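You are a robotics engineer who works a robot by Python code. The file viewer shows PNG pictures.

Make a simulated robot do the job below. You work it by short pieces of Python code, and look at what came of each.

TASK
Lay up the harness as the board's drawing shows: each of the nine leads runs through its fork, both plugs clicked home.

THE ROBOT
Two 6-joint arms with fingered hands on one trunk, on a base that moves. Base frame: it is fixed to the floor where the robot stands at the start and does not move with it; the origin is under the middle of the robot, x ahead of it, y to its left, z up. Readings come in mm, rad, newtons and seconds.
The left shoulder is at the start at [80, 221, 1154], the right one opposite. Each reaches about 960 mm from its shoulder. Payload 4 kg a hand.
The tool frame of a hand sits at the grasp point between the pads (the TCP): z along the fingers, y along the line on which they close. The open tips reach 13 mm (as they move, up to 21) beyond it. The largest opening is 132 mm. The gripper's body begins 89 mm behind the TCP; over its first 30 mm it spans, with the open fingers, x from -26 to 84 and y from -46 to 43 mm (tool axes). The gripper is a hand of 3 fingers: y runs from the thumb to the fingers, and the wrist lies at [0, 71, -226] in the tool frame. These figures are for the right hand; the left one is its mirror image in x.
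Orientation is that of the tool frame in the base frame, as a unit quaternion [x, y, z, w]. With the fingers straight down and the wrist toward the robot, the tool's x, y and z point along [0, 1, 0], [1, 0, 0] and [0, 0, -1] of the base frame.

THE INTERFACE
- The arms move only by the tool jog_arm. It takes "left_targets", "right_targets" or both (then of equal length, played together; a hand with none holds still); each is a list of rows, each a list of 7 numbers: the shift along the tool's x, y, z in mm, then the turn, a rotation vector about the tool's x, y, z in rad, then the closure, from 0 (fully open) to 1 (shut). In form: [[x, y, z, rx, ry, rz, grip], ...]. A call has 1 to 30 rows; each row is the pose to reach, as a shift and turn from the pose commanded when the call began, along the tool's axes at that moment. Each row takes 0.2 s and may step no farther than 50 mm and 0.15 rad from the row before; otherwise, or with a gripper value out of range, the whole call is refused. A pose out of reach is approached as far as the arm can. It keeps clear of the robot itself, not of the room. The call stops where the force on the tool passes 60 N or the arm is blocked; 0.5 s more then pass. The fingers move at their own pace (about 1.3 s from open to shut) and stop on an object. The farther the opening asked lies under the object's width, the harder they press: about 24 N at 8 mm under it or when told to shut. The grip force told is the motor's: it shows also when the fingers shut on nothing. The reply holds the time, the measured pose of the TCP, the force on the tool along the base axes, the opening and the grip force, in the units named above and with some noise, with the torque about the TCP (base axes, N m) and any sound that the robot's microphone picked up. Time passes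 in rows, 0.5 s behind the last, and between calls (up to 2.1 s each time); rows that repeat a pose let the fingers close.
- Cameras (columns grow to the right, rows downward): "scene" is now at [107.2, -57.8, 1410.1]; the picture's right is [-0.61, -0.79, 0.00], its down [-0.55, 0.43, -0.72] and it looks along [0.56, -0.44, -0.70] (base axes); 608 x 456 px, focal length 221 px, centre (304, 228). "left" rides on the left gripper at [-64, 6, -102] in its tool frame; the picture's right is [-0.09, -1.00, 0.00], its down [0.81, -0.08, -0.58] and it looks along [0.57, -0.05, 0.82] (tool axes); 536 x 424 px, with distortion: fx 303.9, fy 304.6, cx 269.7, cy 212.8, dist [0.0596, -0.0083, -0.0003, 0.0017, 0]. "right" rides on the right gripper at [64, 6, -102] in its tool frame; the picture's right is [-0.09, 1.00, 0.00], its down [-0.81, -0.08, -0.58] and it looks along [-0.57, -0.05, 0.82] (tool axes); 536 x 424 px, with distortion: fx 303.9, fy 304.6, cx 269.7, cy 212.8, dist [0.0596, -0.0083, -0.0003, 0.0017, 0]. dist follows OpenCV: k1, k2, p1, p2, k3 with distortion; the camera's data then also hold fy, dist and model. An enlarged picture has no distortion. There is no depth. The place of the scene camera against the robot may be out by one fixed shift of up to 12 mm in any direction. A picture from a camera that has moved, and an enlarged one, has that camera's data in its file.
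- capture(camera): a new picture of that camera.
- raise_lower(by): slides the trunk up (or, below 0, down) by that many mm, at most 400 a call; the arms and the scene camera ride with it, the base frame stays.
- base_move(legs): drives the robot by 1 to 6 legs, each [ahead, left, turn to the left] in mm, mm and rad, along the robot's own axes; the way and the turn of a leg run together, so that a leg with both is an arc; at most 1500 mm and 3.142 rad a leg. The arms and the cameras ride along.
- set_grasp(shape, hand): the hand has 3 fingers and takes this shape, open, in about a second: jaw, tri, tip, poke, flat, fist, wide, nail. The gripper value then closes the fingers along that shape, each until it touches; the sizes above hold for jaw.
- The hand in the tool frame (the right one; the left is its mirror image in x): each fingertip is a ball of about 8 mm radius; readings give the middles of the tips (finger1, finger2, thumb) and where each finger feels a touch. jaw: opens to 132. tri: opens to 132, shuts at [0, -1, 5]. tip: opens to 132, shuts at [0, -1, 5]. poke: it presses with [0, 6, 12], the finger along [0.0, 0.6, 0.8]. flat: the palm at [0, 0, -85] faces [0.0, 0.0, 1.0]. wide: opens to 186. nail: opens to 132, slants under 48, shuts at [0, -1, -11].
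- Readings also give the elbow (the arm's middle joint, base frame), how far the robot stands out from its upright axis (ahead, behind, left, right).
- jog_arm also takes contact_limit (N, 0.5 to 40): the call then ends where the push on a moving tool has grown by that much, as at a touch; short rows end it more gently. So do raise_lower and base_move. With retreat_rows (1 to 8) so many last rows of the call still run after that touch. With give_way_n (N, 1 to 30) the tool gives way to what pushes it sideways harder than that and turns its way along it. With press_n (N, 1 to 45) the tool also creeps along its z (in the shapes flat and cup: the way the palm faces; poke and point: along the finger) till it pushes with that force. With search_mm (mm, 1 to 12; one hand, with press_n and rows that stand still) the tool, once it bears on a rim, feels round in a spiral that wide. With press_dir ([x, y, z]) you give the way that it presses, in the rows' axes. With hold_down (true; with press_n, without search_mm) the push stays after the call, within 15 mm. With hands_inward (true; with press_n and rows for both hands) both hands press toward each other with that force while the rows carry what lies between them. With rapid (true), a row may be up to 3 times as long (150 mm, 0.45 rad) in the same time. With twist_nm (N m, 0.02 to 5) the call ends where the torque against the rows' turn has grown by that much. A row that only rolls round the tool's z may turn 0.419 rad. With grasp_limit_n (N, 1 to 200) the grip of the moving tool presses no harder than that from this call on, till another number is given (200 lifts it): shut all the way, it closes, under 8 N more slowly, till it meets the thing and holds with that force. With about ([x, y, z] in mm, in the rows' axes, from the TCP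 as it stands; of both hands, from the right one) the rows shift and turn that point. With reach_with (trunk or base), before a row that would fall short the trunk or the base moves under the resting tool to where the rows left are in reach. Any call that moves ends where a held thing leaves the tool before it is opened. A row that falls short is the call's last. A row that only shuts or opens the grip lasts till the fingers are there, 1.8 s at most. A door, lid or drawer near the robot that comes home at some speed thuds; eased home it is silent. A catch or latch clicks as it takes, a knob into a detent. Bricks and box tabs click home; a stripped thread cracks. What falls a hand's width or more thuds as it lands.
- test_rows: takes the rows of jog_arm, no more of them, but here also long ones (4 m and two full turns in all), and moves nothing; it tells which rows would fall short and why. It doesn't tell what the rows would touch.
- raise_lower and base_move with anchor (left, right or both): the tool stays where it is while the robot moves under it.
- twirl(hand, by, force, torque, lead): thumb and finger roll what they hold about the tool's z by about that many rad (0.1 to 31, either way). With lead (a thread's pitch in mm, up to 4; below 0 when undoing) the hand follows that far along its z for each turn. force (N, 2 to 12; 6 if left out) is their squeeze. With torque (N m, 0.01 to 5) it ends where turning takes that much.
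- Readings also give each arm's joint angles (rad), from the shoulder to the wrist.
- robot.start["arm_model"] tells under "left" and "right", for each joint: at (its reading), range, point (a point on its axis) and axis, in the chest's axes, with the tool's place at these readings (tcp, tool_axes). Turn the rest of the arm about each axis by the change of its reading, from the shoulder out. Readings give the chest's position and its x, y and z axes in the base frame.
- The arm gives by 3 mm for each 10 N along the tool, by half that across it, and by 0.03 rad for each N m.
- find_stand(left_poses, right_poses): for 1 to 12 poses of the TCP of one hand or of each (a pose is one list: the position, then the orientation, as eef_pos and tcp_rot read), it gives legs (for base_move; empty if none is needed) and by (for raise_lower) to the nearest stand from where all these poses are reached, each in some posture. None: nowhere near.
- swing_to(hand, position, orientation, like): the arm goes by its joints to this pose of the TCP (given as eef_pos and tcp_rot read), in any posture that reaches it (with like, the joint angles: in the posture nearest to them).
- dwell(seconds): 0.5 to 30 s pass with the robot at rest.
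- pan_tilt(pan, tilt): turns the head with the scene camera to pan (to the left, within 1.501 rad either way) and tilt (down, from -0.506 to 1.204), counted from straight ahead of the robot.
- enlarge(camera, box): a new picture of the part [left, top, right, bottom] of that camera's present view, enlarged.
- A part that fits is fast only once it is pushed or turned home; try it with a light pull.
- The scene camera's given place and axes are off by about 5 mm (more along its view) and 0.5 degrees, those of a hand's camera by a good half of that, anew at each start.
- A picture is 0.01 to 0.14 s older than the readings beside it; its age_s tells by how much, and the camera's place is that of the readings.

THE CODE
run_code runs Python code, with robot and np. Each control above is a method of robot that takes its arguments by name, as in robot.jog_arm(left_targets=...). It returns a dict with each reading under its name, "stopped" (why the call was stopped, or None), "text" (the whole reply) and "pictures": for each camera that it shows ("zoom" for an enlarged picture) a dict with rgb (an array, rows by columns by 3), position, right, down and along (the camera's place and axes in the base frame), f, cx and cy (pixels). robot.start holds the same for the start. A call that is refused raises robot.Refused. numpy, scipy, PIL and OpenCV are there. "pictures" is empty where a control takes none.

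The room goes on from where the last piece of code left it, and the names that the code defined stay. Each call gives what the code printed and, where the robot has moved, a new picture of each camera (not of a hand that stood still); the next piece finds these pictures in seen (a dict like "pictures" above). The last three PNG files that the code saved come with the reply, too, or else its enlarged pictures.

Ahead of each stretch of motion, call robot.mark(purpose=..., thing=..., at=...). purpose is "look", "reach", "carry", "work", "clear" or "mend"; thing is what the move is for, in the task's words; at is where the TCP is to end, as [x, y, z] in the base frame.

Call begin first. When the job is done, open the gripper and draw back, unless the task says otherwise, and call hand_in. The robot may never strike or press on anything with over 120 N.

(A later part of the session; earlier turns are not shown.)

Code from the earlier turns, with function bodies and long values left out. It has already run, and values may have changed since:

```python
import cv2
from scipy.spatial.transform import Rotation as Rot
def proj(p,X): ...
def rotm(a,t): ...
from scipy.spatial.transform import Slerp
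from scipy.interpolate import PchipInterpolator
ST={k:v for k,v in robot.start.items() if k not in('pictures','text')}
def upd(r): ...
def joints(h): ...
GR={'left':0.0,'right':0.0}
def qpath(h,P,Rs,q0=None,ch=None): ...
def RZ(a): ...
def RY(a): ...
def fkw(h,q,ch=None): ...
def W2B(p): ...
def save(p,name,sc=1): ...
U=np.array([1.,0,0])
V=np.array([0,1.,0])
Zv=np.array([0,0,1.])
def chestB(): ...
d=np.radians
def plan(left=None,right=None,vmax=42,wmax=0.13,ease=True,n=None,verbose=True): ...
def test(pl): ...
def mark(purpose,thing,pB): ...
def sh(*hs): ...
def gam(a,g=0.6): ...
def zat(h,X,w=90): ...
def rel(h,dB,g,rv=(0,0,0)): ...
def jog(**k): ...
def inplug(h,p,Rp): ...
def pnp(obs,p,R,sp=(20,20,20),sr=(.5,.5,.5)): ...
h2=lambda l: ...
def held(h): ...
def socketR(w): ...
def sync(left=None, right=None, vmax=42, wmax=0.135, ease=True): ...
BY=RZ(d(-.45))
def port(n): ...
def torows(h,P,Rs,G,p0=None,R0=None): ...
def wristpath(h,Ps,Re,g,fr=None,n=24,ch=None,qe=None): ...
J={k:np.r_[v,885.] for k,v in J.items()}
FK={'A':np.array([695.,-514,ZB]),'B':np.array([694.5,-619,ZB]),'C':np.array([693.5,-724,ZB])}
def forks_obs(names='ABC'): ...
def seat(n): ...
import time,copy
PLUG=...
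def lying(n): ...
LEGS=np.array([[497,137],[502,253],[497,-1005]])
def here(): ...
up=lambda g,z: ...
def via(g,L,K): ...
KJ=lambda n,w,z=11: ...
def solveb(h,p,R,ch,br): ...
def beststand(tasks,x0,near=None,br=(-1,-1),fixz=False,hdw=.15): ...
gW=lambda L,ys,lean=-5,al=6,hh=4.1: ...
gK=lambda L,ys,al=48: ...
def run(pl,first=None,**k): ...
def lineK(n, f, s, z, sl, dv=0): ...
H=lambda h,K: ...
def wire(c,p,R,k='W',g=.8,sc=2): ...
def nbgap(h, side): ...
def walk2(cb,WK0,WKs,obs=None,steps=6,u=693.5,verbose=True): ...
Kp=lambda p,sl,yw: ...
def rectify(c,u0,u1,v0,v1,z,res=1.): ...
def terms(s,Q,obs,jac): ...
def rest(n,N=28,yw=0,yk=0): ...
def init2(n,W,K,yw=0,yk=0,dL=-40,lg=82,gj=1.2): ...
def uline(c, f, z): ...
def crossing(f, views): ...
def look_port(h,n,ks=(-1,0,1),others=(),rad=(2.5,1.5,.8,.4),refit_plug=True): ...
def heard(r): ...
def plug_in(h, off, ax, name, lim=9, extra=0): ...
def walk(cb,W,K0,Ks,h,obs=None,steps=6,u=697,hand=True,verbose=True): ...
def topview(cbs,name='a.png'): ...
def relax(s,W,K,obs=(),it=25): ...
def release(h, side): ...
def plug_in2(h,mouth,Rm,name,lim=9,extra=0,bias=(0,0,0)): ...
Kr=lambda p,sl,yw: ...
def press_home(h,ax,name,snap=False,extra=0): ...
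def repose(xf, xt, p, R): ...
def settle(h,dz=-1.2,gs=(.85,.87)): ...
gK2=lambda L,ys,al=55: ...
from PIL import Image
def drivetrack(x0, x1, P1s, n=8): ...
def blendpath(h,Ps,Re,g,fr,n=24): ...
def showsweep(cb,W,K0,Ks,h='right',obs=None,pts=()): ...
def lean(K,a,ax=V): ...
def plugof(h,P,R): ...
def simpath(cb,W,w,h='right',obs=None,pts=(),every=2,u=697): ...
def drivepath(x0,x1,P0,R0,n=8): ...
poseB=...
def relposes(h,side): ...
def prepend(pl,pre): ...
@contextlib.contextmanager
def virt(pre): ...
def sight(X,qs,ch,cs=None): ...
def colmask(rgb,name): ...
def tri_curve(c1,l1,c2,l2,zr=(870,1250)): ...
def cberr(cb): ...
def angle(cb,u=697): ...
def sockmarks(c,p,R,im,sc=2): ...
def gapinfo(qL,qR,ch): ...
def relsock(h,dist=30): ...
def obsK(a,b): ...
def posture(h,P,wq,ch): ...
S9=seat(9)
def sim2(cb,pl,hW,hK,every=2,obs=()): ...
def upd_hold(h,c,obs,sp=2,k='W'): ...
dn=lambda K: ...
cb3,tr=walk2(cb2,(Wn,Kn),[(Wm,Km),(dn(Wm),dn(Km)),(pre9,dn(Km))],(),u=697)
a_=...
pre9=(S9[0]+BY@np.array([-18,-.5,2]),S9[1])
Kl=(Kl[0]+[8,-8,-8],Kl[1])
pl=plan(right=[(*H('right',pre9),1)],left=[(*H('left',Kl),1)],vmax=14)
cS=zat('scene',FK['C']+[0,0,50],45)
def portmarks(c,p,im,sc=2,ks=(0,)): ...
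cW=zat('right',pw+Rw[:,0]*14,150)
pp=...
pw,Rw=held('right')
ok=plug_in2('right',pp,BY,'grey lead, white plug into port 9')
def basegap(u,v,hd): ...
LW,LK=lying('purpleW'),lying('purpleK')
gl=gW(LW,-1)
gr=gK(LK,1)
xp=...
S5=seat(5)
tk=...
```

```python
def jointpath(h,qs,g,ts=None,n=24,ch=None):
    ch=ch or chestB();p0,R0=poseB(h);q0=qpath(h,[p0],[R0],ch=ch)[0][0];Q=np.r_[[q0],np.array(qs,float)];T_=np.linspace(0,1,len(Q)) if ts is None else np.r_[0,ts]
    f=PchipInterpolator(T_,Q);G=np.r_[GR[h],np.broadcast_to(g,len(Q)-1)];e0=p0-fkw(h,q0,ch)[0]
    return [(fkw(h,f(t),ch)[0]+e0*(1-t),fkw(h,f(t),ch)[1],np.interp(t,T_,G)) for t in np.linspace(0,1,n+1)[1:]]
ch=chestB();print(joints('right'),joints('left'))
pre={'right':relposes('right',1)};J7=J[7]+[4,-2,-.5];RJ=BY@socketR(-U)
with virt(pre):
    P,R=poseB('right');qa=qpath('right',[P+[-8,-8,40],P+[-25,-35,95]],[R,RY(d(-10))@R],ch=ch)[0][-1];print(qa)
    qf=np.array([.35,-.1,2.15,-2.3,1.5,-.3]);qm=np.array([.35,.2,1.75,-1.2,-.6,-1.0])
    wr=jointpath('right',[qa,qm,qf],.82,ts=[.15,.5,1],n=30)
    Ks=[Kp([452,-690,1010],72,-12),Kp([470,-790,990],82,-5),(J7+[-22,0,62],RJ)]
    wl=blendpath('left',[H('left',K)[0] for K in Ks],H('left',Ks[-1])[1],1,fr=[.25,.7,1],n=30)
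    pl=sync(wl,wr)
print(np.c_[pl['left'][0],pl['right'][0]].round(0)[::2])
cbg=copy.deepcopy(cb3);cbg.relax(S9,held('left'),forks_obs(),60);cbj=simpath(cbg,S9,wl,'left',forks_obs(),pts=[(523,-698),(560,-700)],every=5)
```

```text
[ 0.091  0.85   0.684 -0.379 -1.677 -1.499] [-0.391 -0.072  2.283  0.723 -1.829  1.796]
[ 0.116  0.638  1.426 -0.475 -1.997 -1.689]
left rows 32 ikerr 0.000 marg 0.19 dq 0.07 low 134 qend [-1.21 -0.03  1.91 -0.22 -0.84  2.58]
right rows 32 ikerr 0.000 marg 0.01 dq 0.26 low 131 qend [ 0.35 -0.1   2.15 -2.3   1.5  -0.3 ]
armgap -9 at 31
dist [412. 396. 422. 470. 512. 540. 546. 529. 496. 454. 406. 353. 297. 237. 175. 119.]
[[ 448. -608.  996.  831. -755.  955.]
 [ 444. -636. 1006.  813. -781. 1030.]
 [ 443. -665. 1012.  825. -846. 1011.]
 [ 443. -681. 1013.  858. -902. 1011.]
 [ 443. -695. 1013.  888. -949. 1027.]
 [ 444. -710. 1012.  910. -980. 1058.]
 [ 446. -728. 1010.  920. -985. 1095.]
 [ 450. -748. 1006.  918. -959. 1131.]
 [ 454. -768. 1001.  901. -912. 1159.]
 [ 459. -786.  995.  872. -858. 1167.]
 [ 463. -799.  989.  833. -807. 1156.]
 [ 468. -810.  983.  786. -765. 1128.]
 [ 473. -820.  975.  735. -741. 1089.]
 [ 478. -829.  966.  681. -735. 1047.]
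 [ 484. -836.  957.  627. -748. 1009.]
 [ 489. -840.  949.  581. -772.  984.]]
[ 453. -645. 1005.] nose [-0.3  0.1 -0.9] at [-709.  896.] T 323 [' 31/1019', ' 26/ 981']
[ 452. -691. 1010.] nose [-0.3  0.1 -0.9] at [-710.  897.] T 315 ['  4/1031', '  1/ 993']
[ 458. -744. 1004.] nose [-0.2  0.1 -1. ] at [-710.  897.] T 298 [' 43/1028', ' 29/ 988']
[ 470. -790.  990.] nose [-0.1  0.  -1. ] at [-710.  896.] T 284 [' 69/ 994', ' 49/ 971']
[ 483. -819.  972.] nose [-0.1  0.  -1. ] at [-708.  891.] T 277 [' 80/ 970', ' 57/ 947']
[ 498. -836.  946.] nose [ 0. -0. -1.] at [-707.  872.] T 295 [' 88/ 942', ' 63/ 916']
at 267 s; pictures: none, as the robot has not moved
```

```python
with virt(pre):
    P,R=poseB('right');qf=np.array([.5,.15,1.95,-.7,-1.2,-1.2]);Pf,Rf=fkw('right',qf,ch)[:2];print(Pf)
    wr=wristpath('right',[P+[-8,-12,60],P+[-5,-130,130],Pf],Rf,.82,fr=[.1,.45,1],qe=qf,n=30)
    Ks=[Kp([452,-670,1000],72,-12),Kp([470,-785,985],82,-5),(J7+[-22,0,62],RJ)]
    wl=blendpath('left',[H('left',K)[0] for K in Ks],H('left',Ks[-1])[1],1,fr=[.2,.7,1],n=30)
    pl=sync(wl,wr,vmax=38)
pl=prepend(pl,pre);print(np.c_[pl['left'][0],pl['right'][0]].round(0))
```

```text
[  837.002 -1063.752  1072.323]
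left rows 19 ikerr 0.000 marg 0.19 dq 0.13 low 134 qend [-1.21 -0.03  1.91 -0.22 -0.84  2.58]
right rows 19 ikerr 0.005 marg -0.15 dq 0.46 low 138 qend [ 0.5   0.15  1.95 -0.7  -1.2  -1.2 ]
armgap -4 at 15
dist [416. 395. 389. 387. 387. 386. 387. 396. 415. 431.]
[[  449.  -602.   994.   836.  -753.   909.]
 [  449.  -602.   994.   836.  -754.   912.]
 [  449.  -602.   994.   835.  -754.   920.]
 [  449.  -602.   994.   833.  -754.   935.]
 [  448.  -605.   995.   832.  -754.   938.]
 [  444.  -630.  1001.   828.  -757.   962.]
 [  443.  -667.  1003.   825.  -764.   990.]
 [  444.  -690.  1003.   825.  -774.  1007.]
 [  446.  -706.  1001.   826.  -786.  1018.]
 [  447.  -717.  1000.   826.  -795.  1026.]
 [  448.  -722.   999.   826.  -799.  1029.]
 [  448.  -724.   999.   826.  -801.  1030.]
 [  448.  -725.   999.   826.  -803.  1031.]
 [  449.  -728.   999.   826.  -805.  1033.]
 [  450.  -733.   998.   826.  -810.  1036.]
 [  455.  -763.   993.   827.  -844.  1054.]
 [  460.  -786.   988.   828.  -879.  1064.]
 [  466.  -803.   981.   829.  -915.  1067.]
 [  472.  -817.   974.   831.  -951.  1070.]
 [  477.  -827.   965.   833.  -987.  1071.]
 [  483.  -835.   957.   835. -1024.  1072.]
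 [  488.  -839.   950.   836. -1051.  1072.]
 [  490.  -840.   947.   837. -1064.  1072.]]
at 267 s; pictures: none, as the robot has not moved
```

```python
def retime(w,h,t0,t1,n=None):
    # play the dense path w only between the fractions t0 and t1 of the move
    n=n or len(w);w=[(*poseB(h),GR[h])]+w;T_=np.linspace(0,1,len(w));x=np.clip((np.linspace(0,1,n+1)[1:]-t0)/(t1-t0),0,1);x=.5*x+.5*x*x*(3-2*x)
    P=PchipInterpolator(T_,np.array([k[0] for k in w]))(x);R=Slerp(T_,Rot.from_matrix([k[1] for k in w]))(x).as_matrix();G=np.interp(x,T_,[k[2] for k in w]);return list(zip(P,R,G))
with virt(pre):
    P,R=poseB('right');qf=np.array([.65,.1,2.0,-.7,-1.45,-1.2]);Pf,Rf=fkw('right',qf,ch)[:2];print(Pf)
    wr=retime(blendpath('right',[P+[-10,-14,60],P+[-20,-150,115],Pf],Rf,.82,fr=[.15,.6,1],n=30),'right',0,.85)
    wl=retime(blendpath('left',[H('left',K)[0] for K in Ks],H('left',Ks[-1])[1],1,fr=[.2,.7,1],n=30),'left',.25,1)
    pl=sync(wl,wr,vmax=42)
pl=prepend(pl,pre);print(np.c_[pl['left'][0],pl['right'][0]].round(0));test(pl)
```

```text
[  756.347 -1150.811  1028.54 ]
left rows 14 ikerr 0.000 marg 0.18 dq 0.13 low 134 qend [-1.21 -0.03  1.91 -0.22 -0.83  2.58]
right rows 14 ikerr 0.000 marg 0.01 dq 0.27 low 149 qend [ 0.65  0.1   2.   -0.7  -1.45 -1.2 ]
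armgap 24 at 13
dist [413. 410. 426. 434. 425. 427. 425.]
[[  449.  -602.   994.   836.  -753.   909.]
 [  449.  -602.   994.   836.  -754.   912.]
 [  449.  -602.   994.   835.  -754.   920.]
 [  449.  -602.   994.   833.  -754.   935.]
 [  449.  -602.   994.   830.  -755.   955.]
 [  447.  -609.   997.   824.  -767.   993.]
 [  445.  -621.  1000.   821.  -783.  1010.]
 [  444.  -635.  1002.   819.  -814.  1028.]
 [  443.  -653.  1003.   817.  -852.  1042.]
 [  443.  -673.  1003.   814.  -893.  1049.]
 [  445.  -702.  1002.   809.  -934.  1049.]
 [  449.  -733.   998.   801.  -974.  1048.]
 [  455.  -762.   993.   792. -1014.  1046.]
 [  460.  -785.   988.   782. -1054.  1043.]
 [  465.  -801.   982.   772. -1094.  1038.]
 [  471.  -816.   974.   761. -1133.  1032.]
 [  483.  -834.   958.   756. -1151.  1029.]
 [  490.  -840.   947.   756. -1151.  1029.]]
every row is in reach
at 267 s; pictures: scene
```

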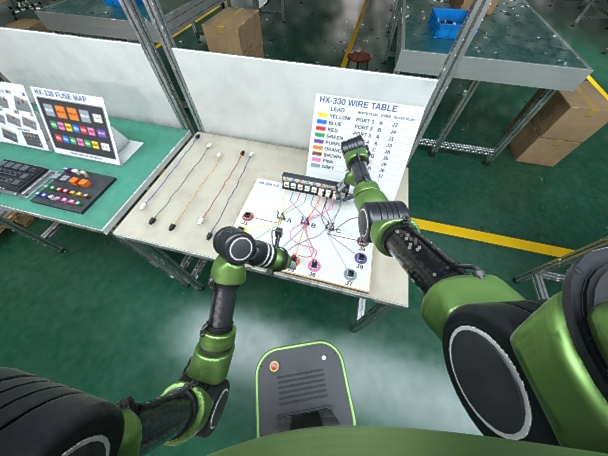

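```python
with virt(pre):
    wr=retime(blendpath('right',[P+[-10,-14,55],P+[-20,-150,110],Pf],Rf,.82,fr=[.22,.7,1],n=30),'right',0,.9)
    wl=retime(blendpath('left',[H('left',K)[0] for K in Ks],H('left',Ks[-1])[1],1,fr=[.2,.7,1],n=30),'left',.2,1)
    pl=sync(wl,wr,vmax=42)
pl=prepend(pl,pre)
mark('carry','grey lead, black plug to J7',pl['left'][0][-1]);r=run(pl);sh('left','right')
cJ=zat('left',J7+[-8,0,20],150);Image.fromarray(sockmarks(cJ,J7,RJ,wire(cJ,*held('left'),'K',.6))).save('/tmp/a.png')
cS=zat('scene',FK['C']+[-30,-20,30],70);save(cS,'/tmp/b.png',1.)
```

```text
left rows 15 ikerr 0.000 marg 0.18 dq 0.13 low 134 qend [-1.21 -0.03  1.91 -0.22 -0.83  2.58]
right rows 15 ikerr 0.000 marg 0.04 dq 0.24 low 149 qend [ 0.65  0.1   2.   -0.7  -1.45 -1.2 ]
armgap 24 at 14
dist [414. 405. 410. 416. 405. 407. 419. 417.]
['stops so far: 1']
t 271.8 left [ 489.5 -841.5  947. ] F [-0.2  0.4  0.1] w 6.4 gf 17.1 tips [[-11.8, 14.6, 3.6], [11.8, 1.0, 3.9], [0.6, -9.1, 1.9]] [('left_touch', [[-9.5, 9.4, 4.0], [7.1, -0.1, 8.2], [-2.2, -4.3, 3.3]])]
t 271.8 right [  753.5 -1151.3  1029.2] F [0.  0.2 0.5] w 23.0 gf 0.0 tips [[11.9, 19.7, 4.9], [-11.5, 19.4, 4.6], [-0.8, -20.8, 4.6]] []
at 272 s; pictures: scene, right, left, a.png, b.png
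```

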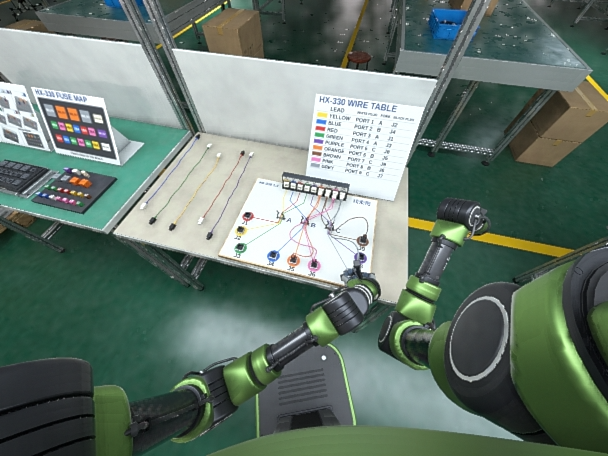

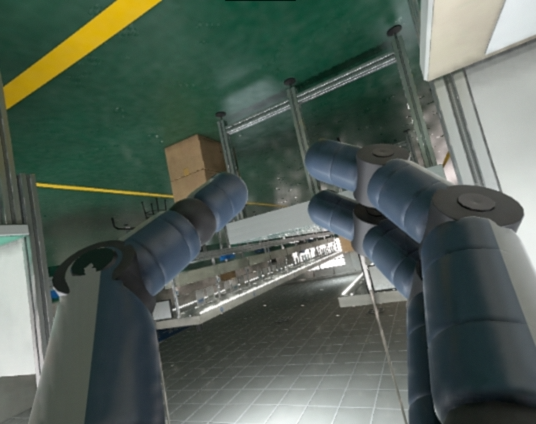

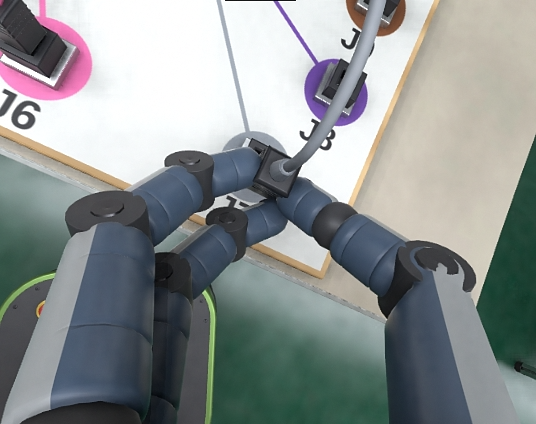

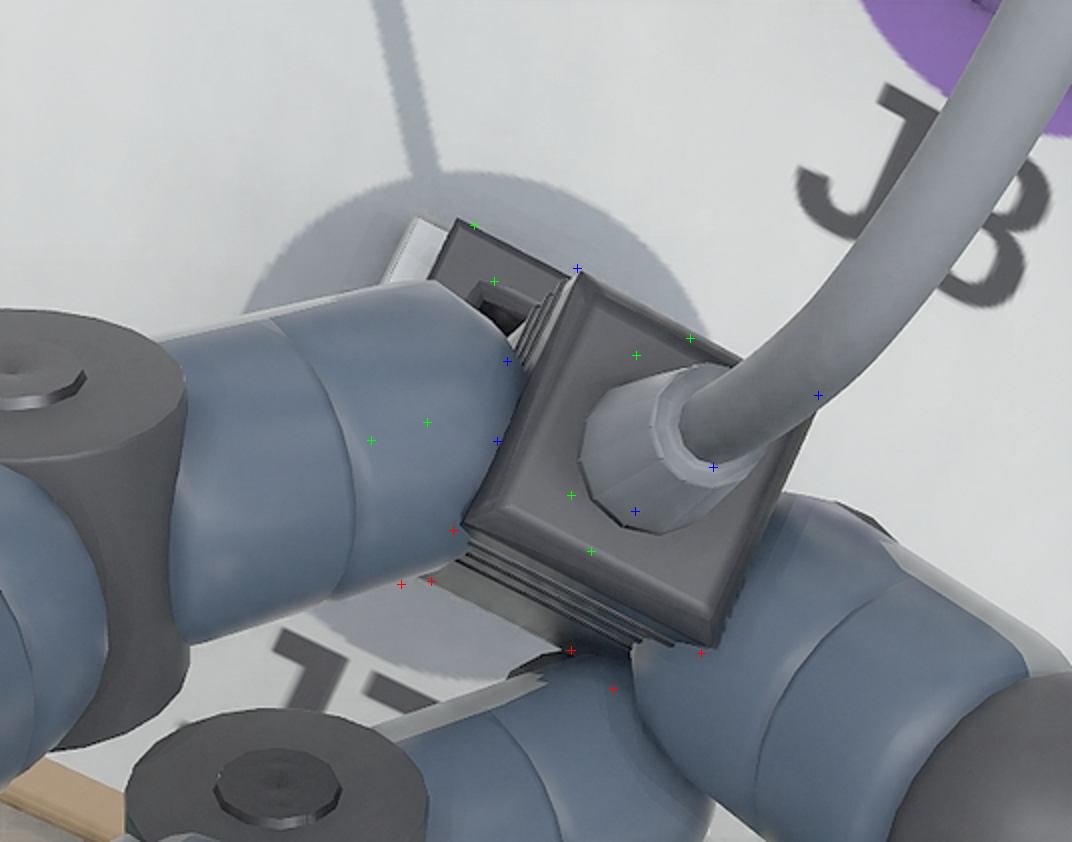

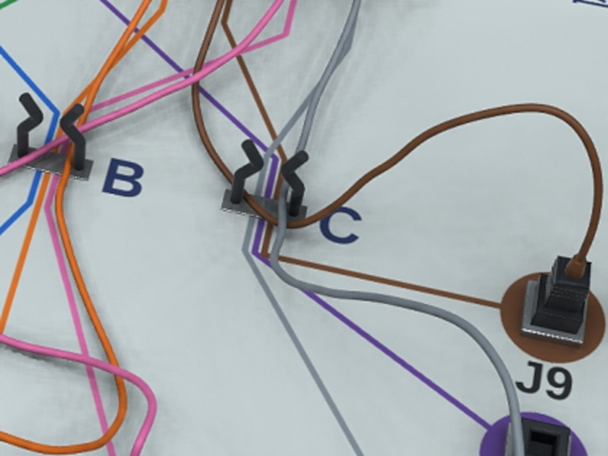

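```python
imK=upd_hold('left',cJ,[((-9.6,-a_,a_),(462,523)),((-9.6,a_,a_),(714,647)),((-9.6,-a_,-a_),(581,272)),((11,-a_,a_),(419,576)),((-21.1,0,0),(717,424)),((-11,0,0),(657,458))],sp=.7,k='K') if False else None
a_=7.35
imK=upd_hold('left',cJ,[((-9.6,-a_,a_),(462,523)),((-9.6,a_,a_),(714,647)),((-9.6,-a_,-a_),(581,272)),((11,-a_,a_),(419,576)),((-21.1,0,0),(717,424)),((-11,0,0),(657,458))],sp=.7,k='K')
pj,Rj=pnp([(cJ,h2([((0,-10.5,-10.5),(457,218)),((0,-6.9,-6.9),(479,279))]))],J7,RJ,sp=(5,5,.2),sr=(.004,.002,.002));print(pj.round(1),J7)
Image.fromarray(sockmarks(cJ,pj,RJ,imK)).save('/tmp/a.png')
c8=zat('left',J[8],70);Image.fromarray(sockmarks(c8,J[8]+pj-J[7],RJ,wire(c8,*held('left'),'K',.6))).save('/tmp/b.png')
```

```text
pnp rms mm 0.21
left [-0.3  0.5 -0.3] [-0.3  1.2 -0.3]
left tips [[-2.8, -14.4, 3.5], [9.8, 6.8, 15.3], [-0.1, 12.3, 5.2]] touch [[-1.8, -8.8, 3.1], [10.1, 5.6, 8.9], [-0.0, 6.7, 4.0]]
pnp rms mm 0.16
[ 520.1 -834.8  884.5] [ 520.4 -836.2  884.5]
at 272 s; pictures: a.png, b.png
```

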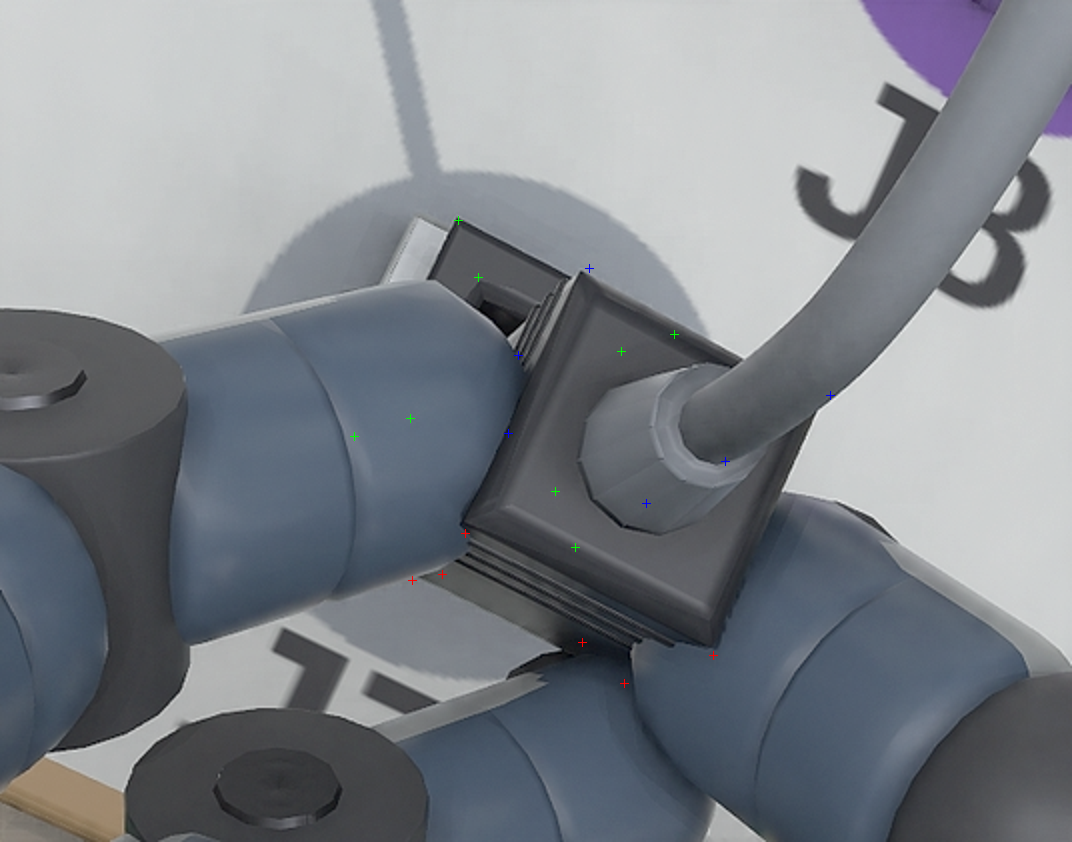

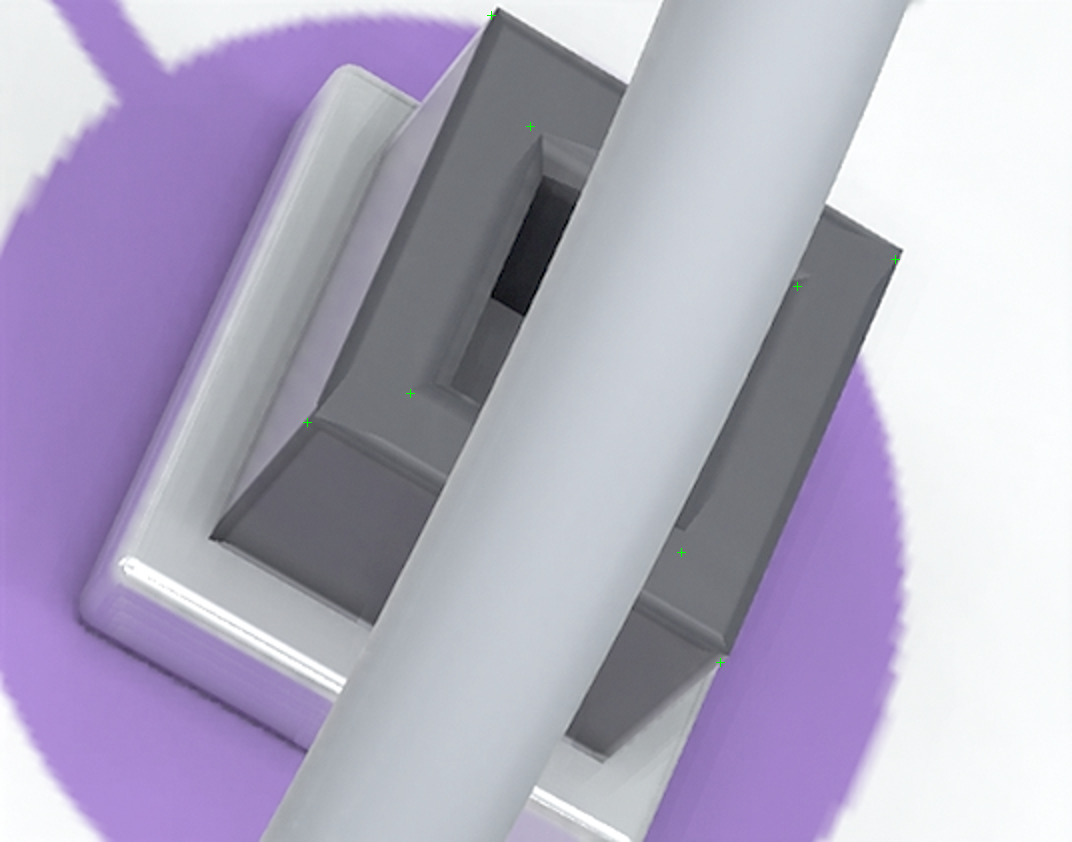

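```python
J8h=J[8]+pj-J[7]+[.5,0,0]
pl=plan(left=[(*H('left',(pj+[-3,0,40],RJ)),1),(*H('left',(pj+[0,0,29],RJ)),1)],vmax=16)
mark('carry','grey lead, black plug to J7',pl['left'][0][-1]);r=run(pl);sh('left')
ok=plug_in2('left',pj,RJ,'grey lead, black plug into J7',extra=1);print(ok)
```

```text
left rows 5 ikerr 0.000 marg 0.44 dq 0.03 low 88 qend [-1.15 -0.    1.79 -0.14 -0.75  2.52]
armgap 27
['stops so far: 1']
t 273.2 left [ 509.5 -837.1  915.5] F [-0.1 -0.3 -0.1] w 6.4 gf 16.6 tips [[-11.8, 14.6, 3.6], [11.8, 1.0, 3.9], [0.6, -9.1, 1.9]] [('left_touch', [[-10.1, 8.6, 4.1], [6.9, -0.5, 9.8], [-2.1, -4.0, 3.5]])]
gap 10.3 side [-1.4  1.5  0. ]
['stops so far: 1', "stopped in row 7 (left hand): the force on the tool changed by as much as was asked; the commanded pose now lies on the row's line, as far along as the tool got"]
t 275.1 left [ 511.2 -838.9  903.1] F [-0.9 -1.2 -0.4] w 7.2 gf 24.2 tips [[-11.8, 14.6, 3.6], [11.9, -0.3, 3.5], [0.6, -9.1, 1.9]] [('left_touch', [[-9.7, 9.7, 2.7], [6.8, 0.4, 9.5], [-1.9, -3.1, 2.3]])]
depth 2.1 side [ 0.3 -0.4  0. ]
NOT IN
False
at 275 s; pictures: scene, left
```

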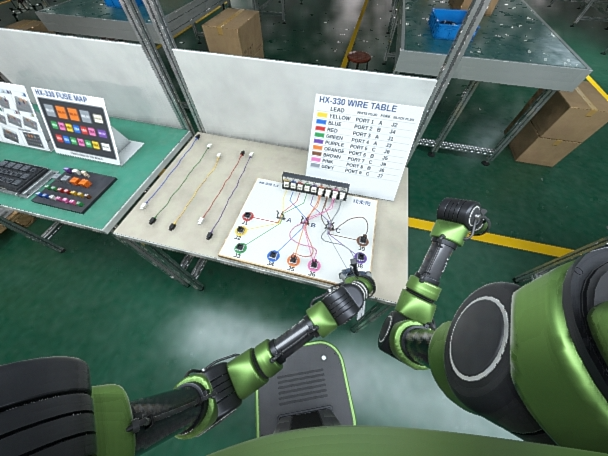

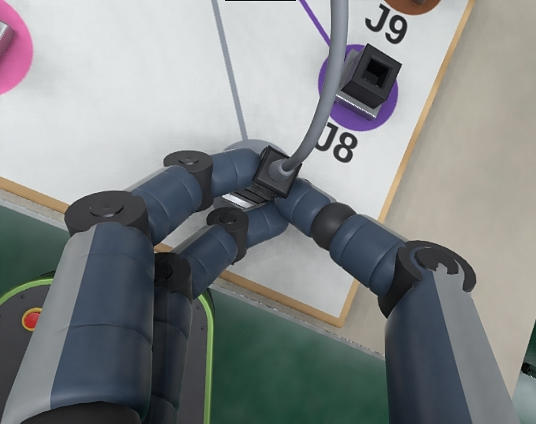

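```python
cJ2=zat('left',pj+[-5,0,15],130);Image.fromarray(sockmarks(cJ2,pj,RJ,wire(cJ2,*held('left'),'K',.55))).save('/tmp/a.png')
P,R=poseB('left');print([(P+R@np.array(t)-pj).round(1) for t in ST['left_fingertips']],[(P+R@np.array(t)-pj).round(1) if t else None for t in ST['left_touch']])
cS=zat('scene',pj+[0,0,12],24);save(cS,'/tmp/b.png',1.3)
```

```text
[array([-3.1, 14. , 20.7]), array([-14.9,  -8.3,   8.6]), array([ -5. , -12.6,  18.2])] [array([-3.5,  8.7, 20.9]), array([-7.8, -5.2,  7. ]), array([-5. , -6.1, 18.5])]
at 275 s; pictures: a.png, b.png
```

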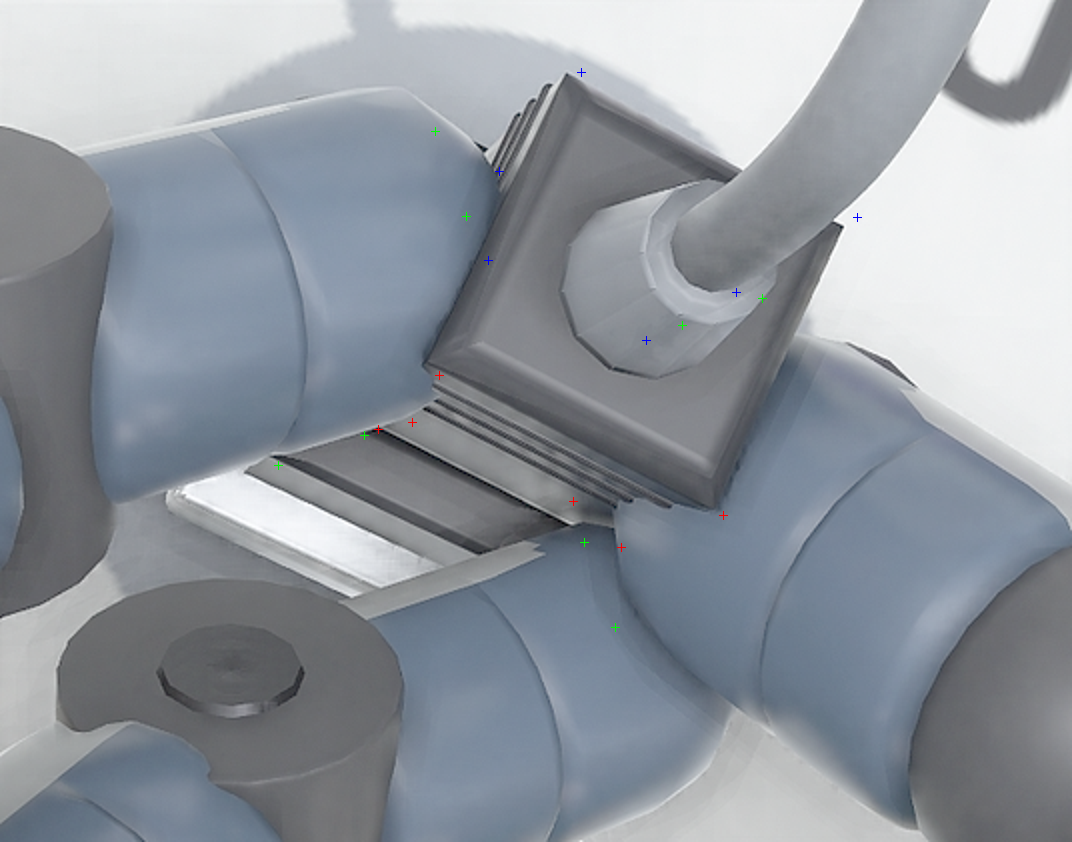

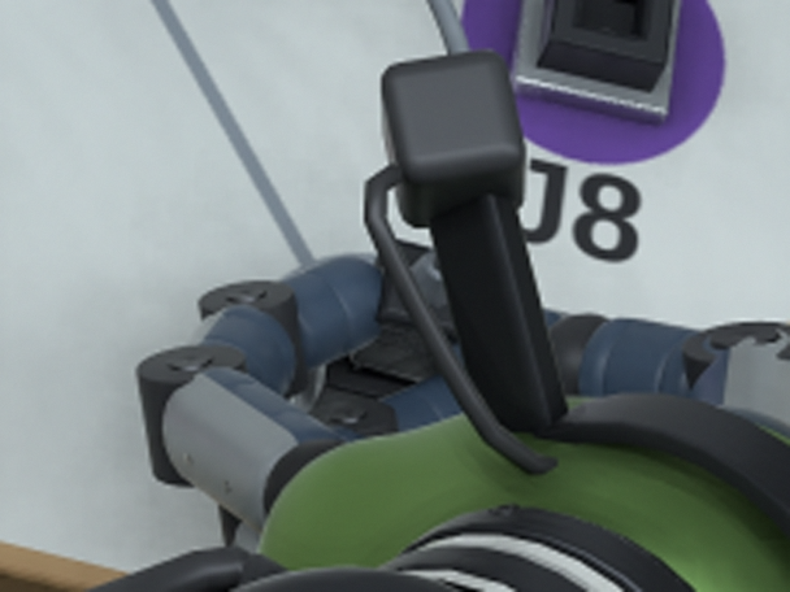

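```python
P,R=poseB('left');tc=[P+R@np.array(t) for t in ST['left_touch']];piv=(tc[0]+tc[2])/2;axv=tc[0]-tc[2];axv/=np.linalg.norm(axv);print(piv-pj,axv)
ft=P+R@np.array(ST['left_fingertips'][1])
Ps,Rs=[],[]
for th,dz_ in((0,1.5),(4,2.4),(8,3.2),(12,3.9),(17,4.6)):
    M=rotm(V,d(th));Ps.append(piv+M@(P-piv)-[0,0,dz_]);Rs.append(M@R);f_=piv+M@(ft-piv)-[0,0,dz_]-pj;print(th,f_.round(1),'gap %.1f'%(np.hypot(f_[0]+10.5,max(f_[2],0))-8.2))
print('home gap',np.hypot(f_[0]+10.5,f_[2]-2.4)-8.2,Rs[-1][:,2],solveb('left',Ps[-1],Rs[-1],chestB(),-1))
```

```text
[-4.263  1.292 19.692] [0.098 0.982 0.164]
0 [-14.9  -8.3   7.1] gap 0.2
4 [-15.7  -8.3   7. ] gap 0.5
8 [-16.4  -8.3   7. ] gap 0.9
12 [-17.   -8.3   7.2] gap 1.5
17 [-17.7  -8.3   7.6] gap 2.3
home gap 0.690038826379725 [ 0.372  0.094 -0.924] (array([-1.057,  0.118,  1.731,  0.113, -1.023,  2.457]), np.float64(1.179825912370795e-06))
at 275 s; pictures: none, as the robot has not moved
```

```python
Ps,Rs=[],[]
for th,dz_ in((0,1.5),(4,2.4),(9,3.2),(14,3.9),(19,4.6)):
    M=rotm(V,d(th));Ps.append(piv+M@(P-piv)-[0,0,dz_]);Rs.append(M@R)
mark('work','grey lead, black plug into J7',Ps[-1])
r=jog(left_targets=torows('left',Ps,Rs,[1]*5,P,R),contact_limit=16);sh('left');snap=bool(heard(r))
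cJ2=zat('left',pj+[-3,0,15],130);Image.fromarray(sockmarks(cJ2,pj,RJ,wire(cJ2,pj+[0,0,14],RJ,'K',.55))).save('/tmp/a.png')
P2,R2=poseB('left');print([(P2+R2@np.array(t)-pj).round(1) for t in ST['left_fingertips']])
```

```text
['stops so far: 1']
t 276.6 left [ 513.1 -839.7  903.8] F [2.5 0.5 9.5] w 7.9 gf 23.3 tips [[-12.6, 14.6, 2.8], [12.9, -3.8, 1.0], [0.6, -9.1, 1.9]] [('left_touch', [[-10.1, 8.5, 3.1], None, [-0.9, -4.0, 2.3]])]
[array([-0.5, 13.5, 20.6]), array([-16.4, -12.9,  13.9]), array([ -3.5, -13.4,  17.7])]
at 277 s; pictures: scene, left, a.png
```

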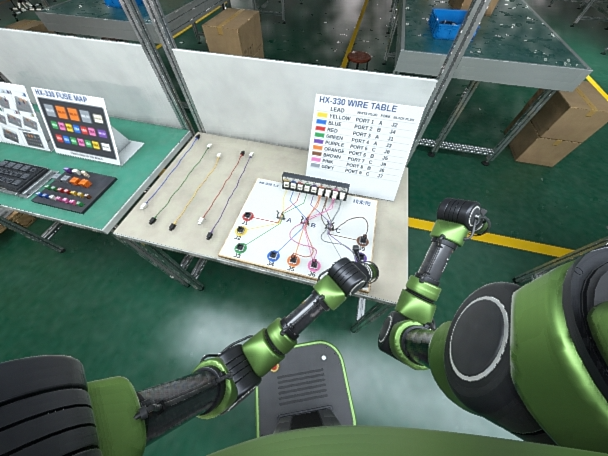

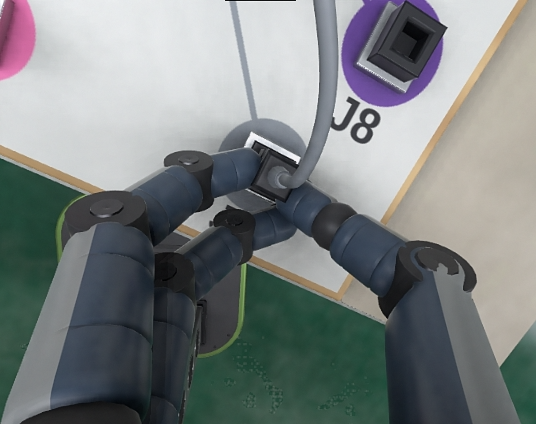

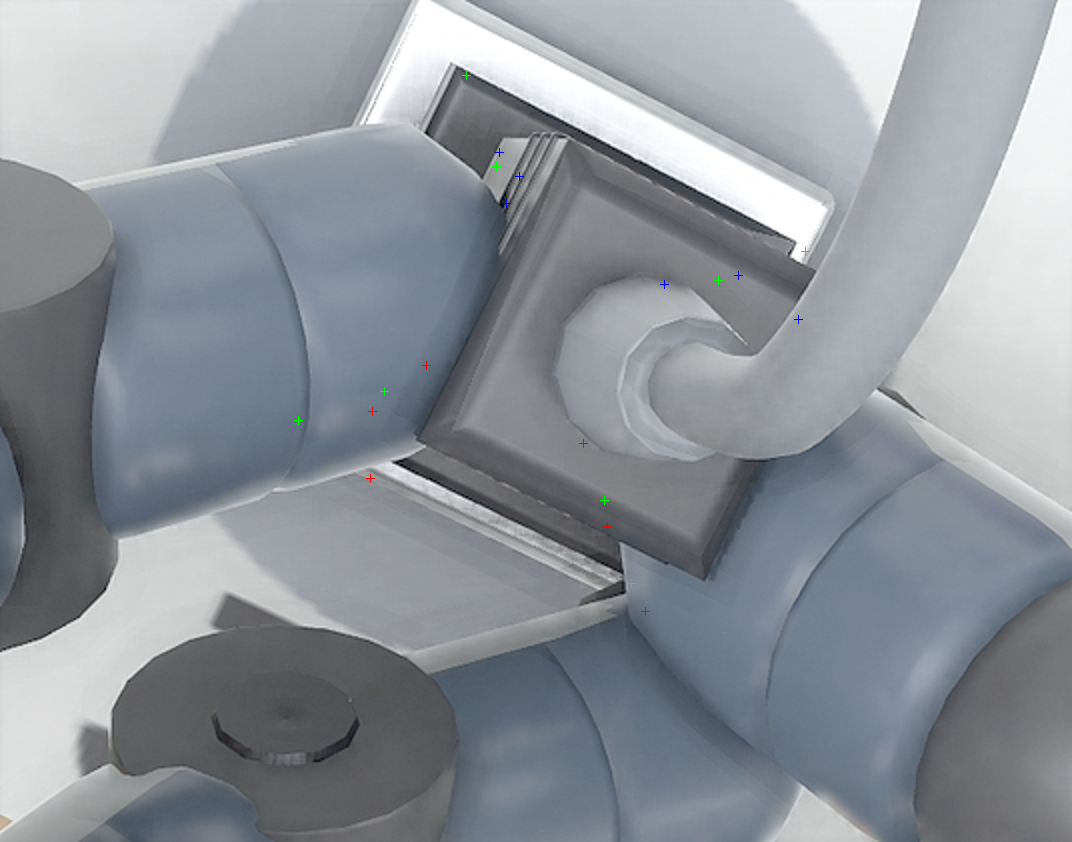

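```python
p0,R0=held('left')
for sp in(.7,3):
    p,R=pnp([(cJ2,h2([((-9.6,-a_,a_),(417,438)),((-9.6,a_,a_),(705,578)),((-9.6,-a_,-a_),(568,137)),((11,-a_,-a_),(502,137)),((-21.1,0,0),(693,388)),((-11,0,0),(645,368))]))],p0,R0,sp=(sp,)*3,sr=(.3,.3,.3))
    print('centre',(p-pj).round(1),'tip',(p+20.1*R[:,0]-pj).round(1),'tilt',np.degrees(Rot.from_matrix(R@RJ.T).as_rotvec()).round(1));inplug('left',p,R)
Image.fromarray(sockmarks(cJ2,pj,RJ,wire(cJ2,p,R,'K',.55))).save('/tmp/a.png')
cS=zat('scene',pj+[0,0,12],20);Image.fromarray(gam(cS['rgb'],.6)).resize((1216,912),Image.BICUBIC).save('/tmp/b.png')
```

```text
pnp rms mm 0.10
centre [ 2.  -0.5 16.5] tip [ 0.3  0.9 -3.5] tilt [ 4.   4.7 -0.5]
left tips [[-2.9, -14.1, 3.0], [3.2, 12.9, 17.9], [-1.6, 12.9, 5.4]] touch [[-2.5, -7.6, 2.7], None, [-1.2, 7.6, 5.9]]
pnp rms mm 0.04
centre [ 2.1 -0.3 17.9] tip [ 0.4  1.  -2.1] tilt [ 3.8  4.8 -0.5]
left tips [[-1.5, -13.9, 3.0], [4.7, 13.2, 17.9], [-0.2, 13.1, 5.4]] touch [[-1.1, -7.3, 2.6], None, [0.3, 7.9, 5.9]]
at 277 s; pictures: a.png, b.png
```

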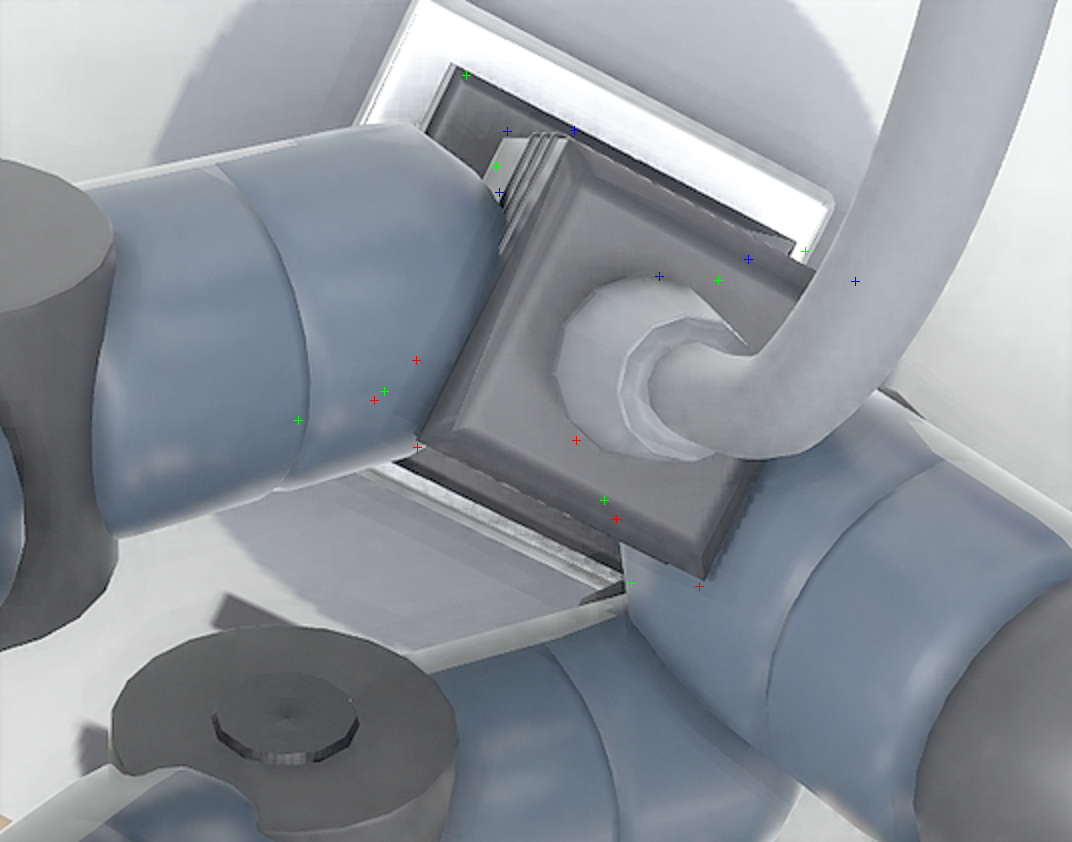

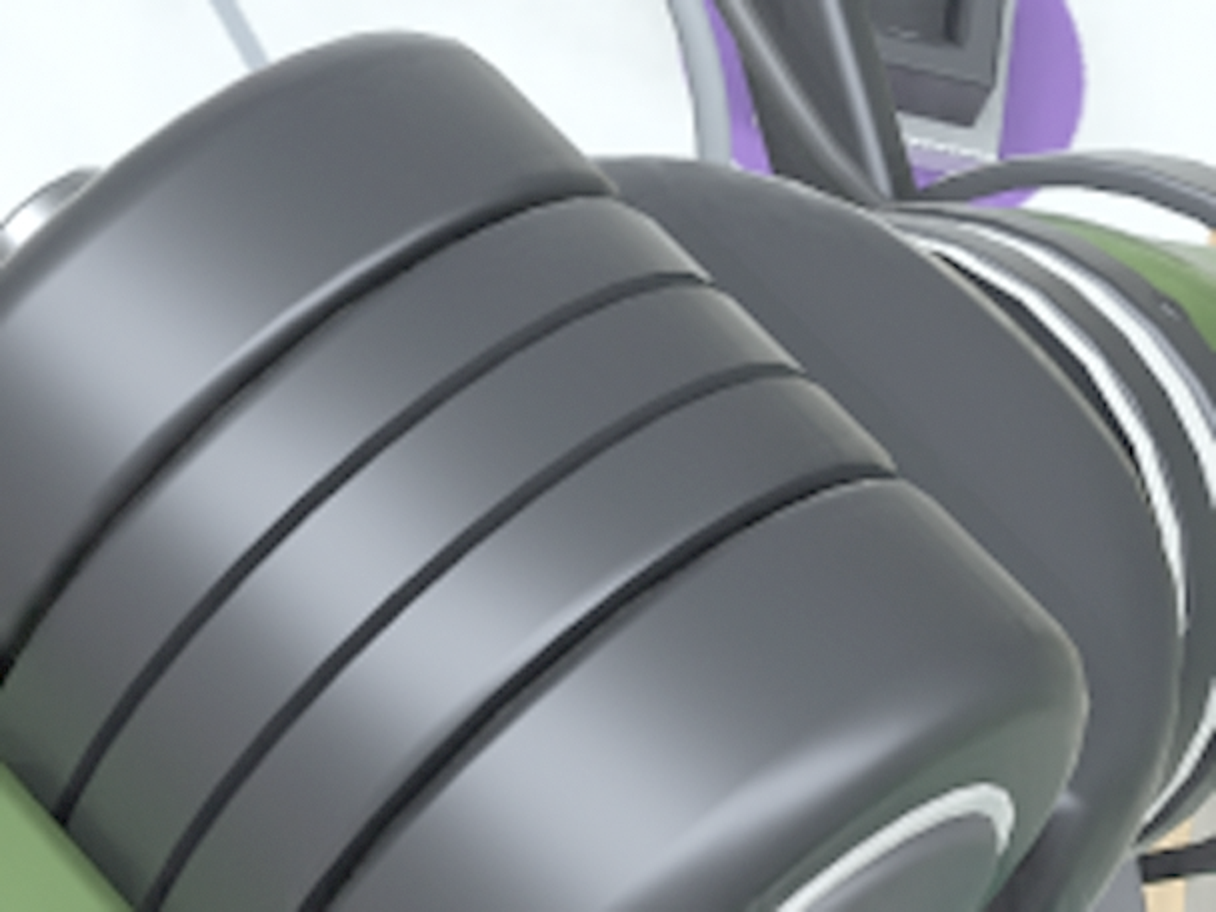

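```python
P1=poseB('left')[0];mark('work','grey lead, black plug into J7',P1-[2,-1,6])
r=jog(left_targets=[rel('left',[-2,1.1,-x],1) for x in (.5,2.5,4.5,6.5,8.5,10)],contact_limit=17);sh('left');print(poseB('left')[0]-P1)
if heard(r): press_home('left',-Zv,'grey lead, black plug into J7',True)
```

```text
['heard: snap', 'stops so far: 1']
t 278.1 left [ 510.3 -838.2  899.9] F [ 2.2  0.8 14.9] w 8.1 gf 23.9 tips [[-12.6, 14.6, 2.8], [12.9, -3.8, 1.0], [0.6, -9.1, 1.9]] [('left_touch', [[-9.6, 10.0, 3.2], None, [-1.1, -3.7, 1.1]])]
[-2.752  1.452 -3.9  ]
['stops so far: 1']
t 278.9 left [ 509.9 -838.6  900.3] F [ 3.8 -0.4  0.9] w 8.0 gf 24.1 tips [[-12.6, 14.6, 2.8], [12.9, -3.8, 1.0], [0.6, -9.1, 1.9]] [('left_touch', [[-10.1, 9.1, 3.0], None, [-0.2, -4.7, 2.2]])]
pull -0.9 N, moved -0.4
at 279 s; pictures: scene, left
```

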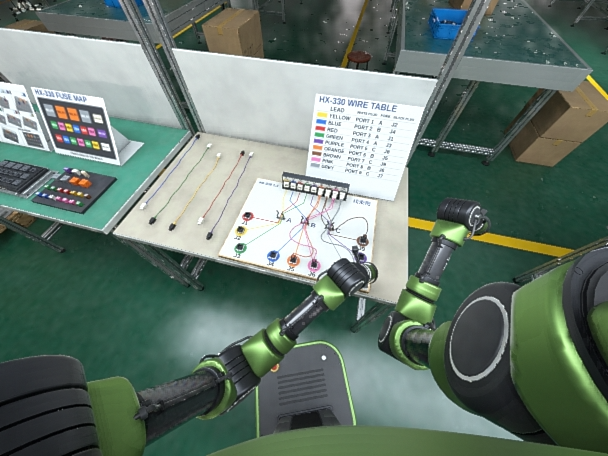

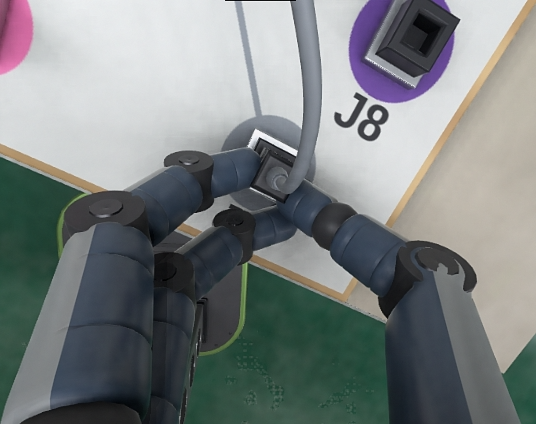

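```python
def press_home(h,ax,name,snap=False,extra=0):
    ax=np.array(ax,float)
    if not snap:
        P1=poseB(h)[0];r=jog(**{h+'_targets':[rel(h,ax*x,1) for x in np.linspace(2.5,11+extra,5)]},contact_limit=24);sh(h);print('went %.1f'%((poseB(h)[0]-P1)@ax));snap=bool(heard(r))
    if not snap: print('NO CLICK');return False
    F=-W2B(ST[h+'_contact_force'])@ax;back=max(F,0)/(1.6 if abs(ax[2])>.5 else 1.7)+(3.2 if abs(ax[2])>.5 else 3.);P2=poseB(h)[0];mark('work',name+', light pull',P2-ax)
    r=jog(**{h+'_targets':[rel(h,-ax*back*f,1) for f in(.45,.85,1,1)]});sh(h);F=W2B(ST[h+'_contact_force'])@ax;print('pull %.1f N, moved %.1f'%(F,(poseB(h)[0]-P2)@ax));return True
P2=poseB('left')[0];mark('work','grey lead, black plug, light pull',P2+[0,0,1])
jog(left_targets=[rel('left',[.5,0,x],1) for x in(2,3.2,3.2)]);sh('left');print(poseB('left')[0]-P2)
```

```text
['stops so far: 1']
t 279.6 left [ 511.7 -836.9  901.3] F [ 4.3 -1.1 -4.2] w 7.9 gf 23.9 tips [[-12.8, 13.9, 3.6], [12.9, -3.8, 1.0], [0.6, -9.1, 1.9]] [('left_touch', [[-10.5, 8.9, 2.9], None, [-1.1, -3.2, 2.3]])]
[1.777 1.701 1.   ]
at 280 s; pictures: scene
```

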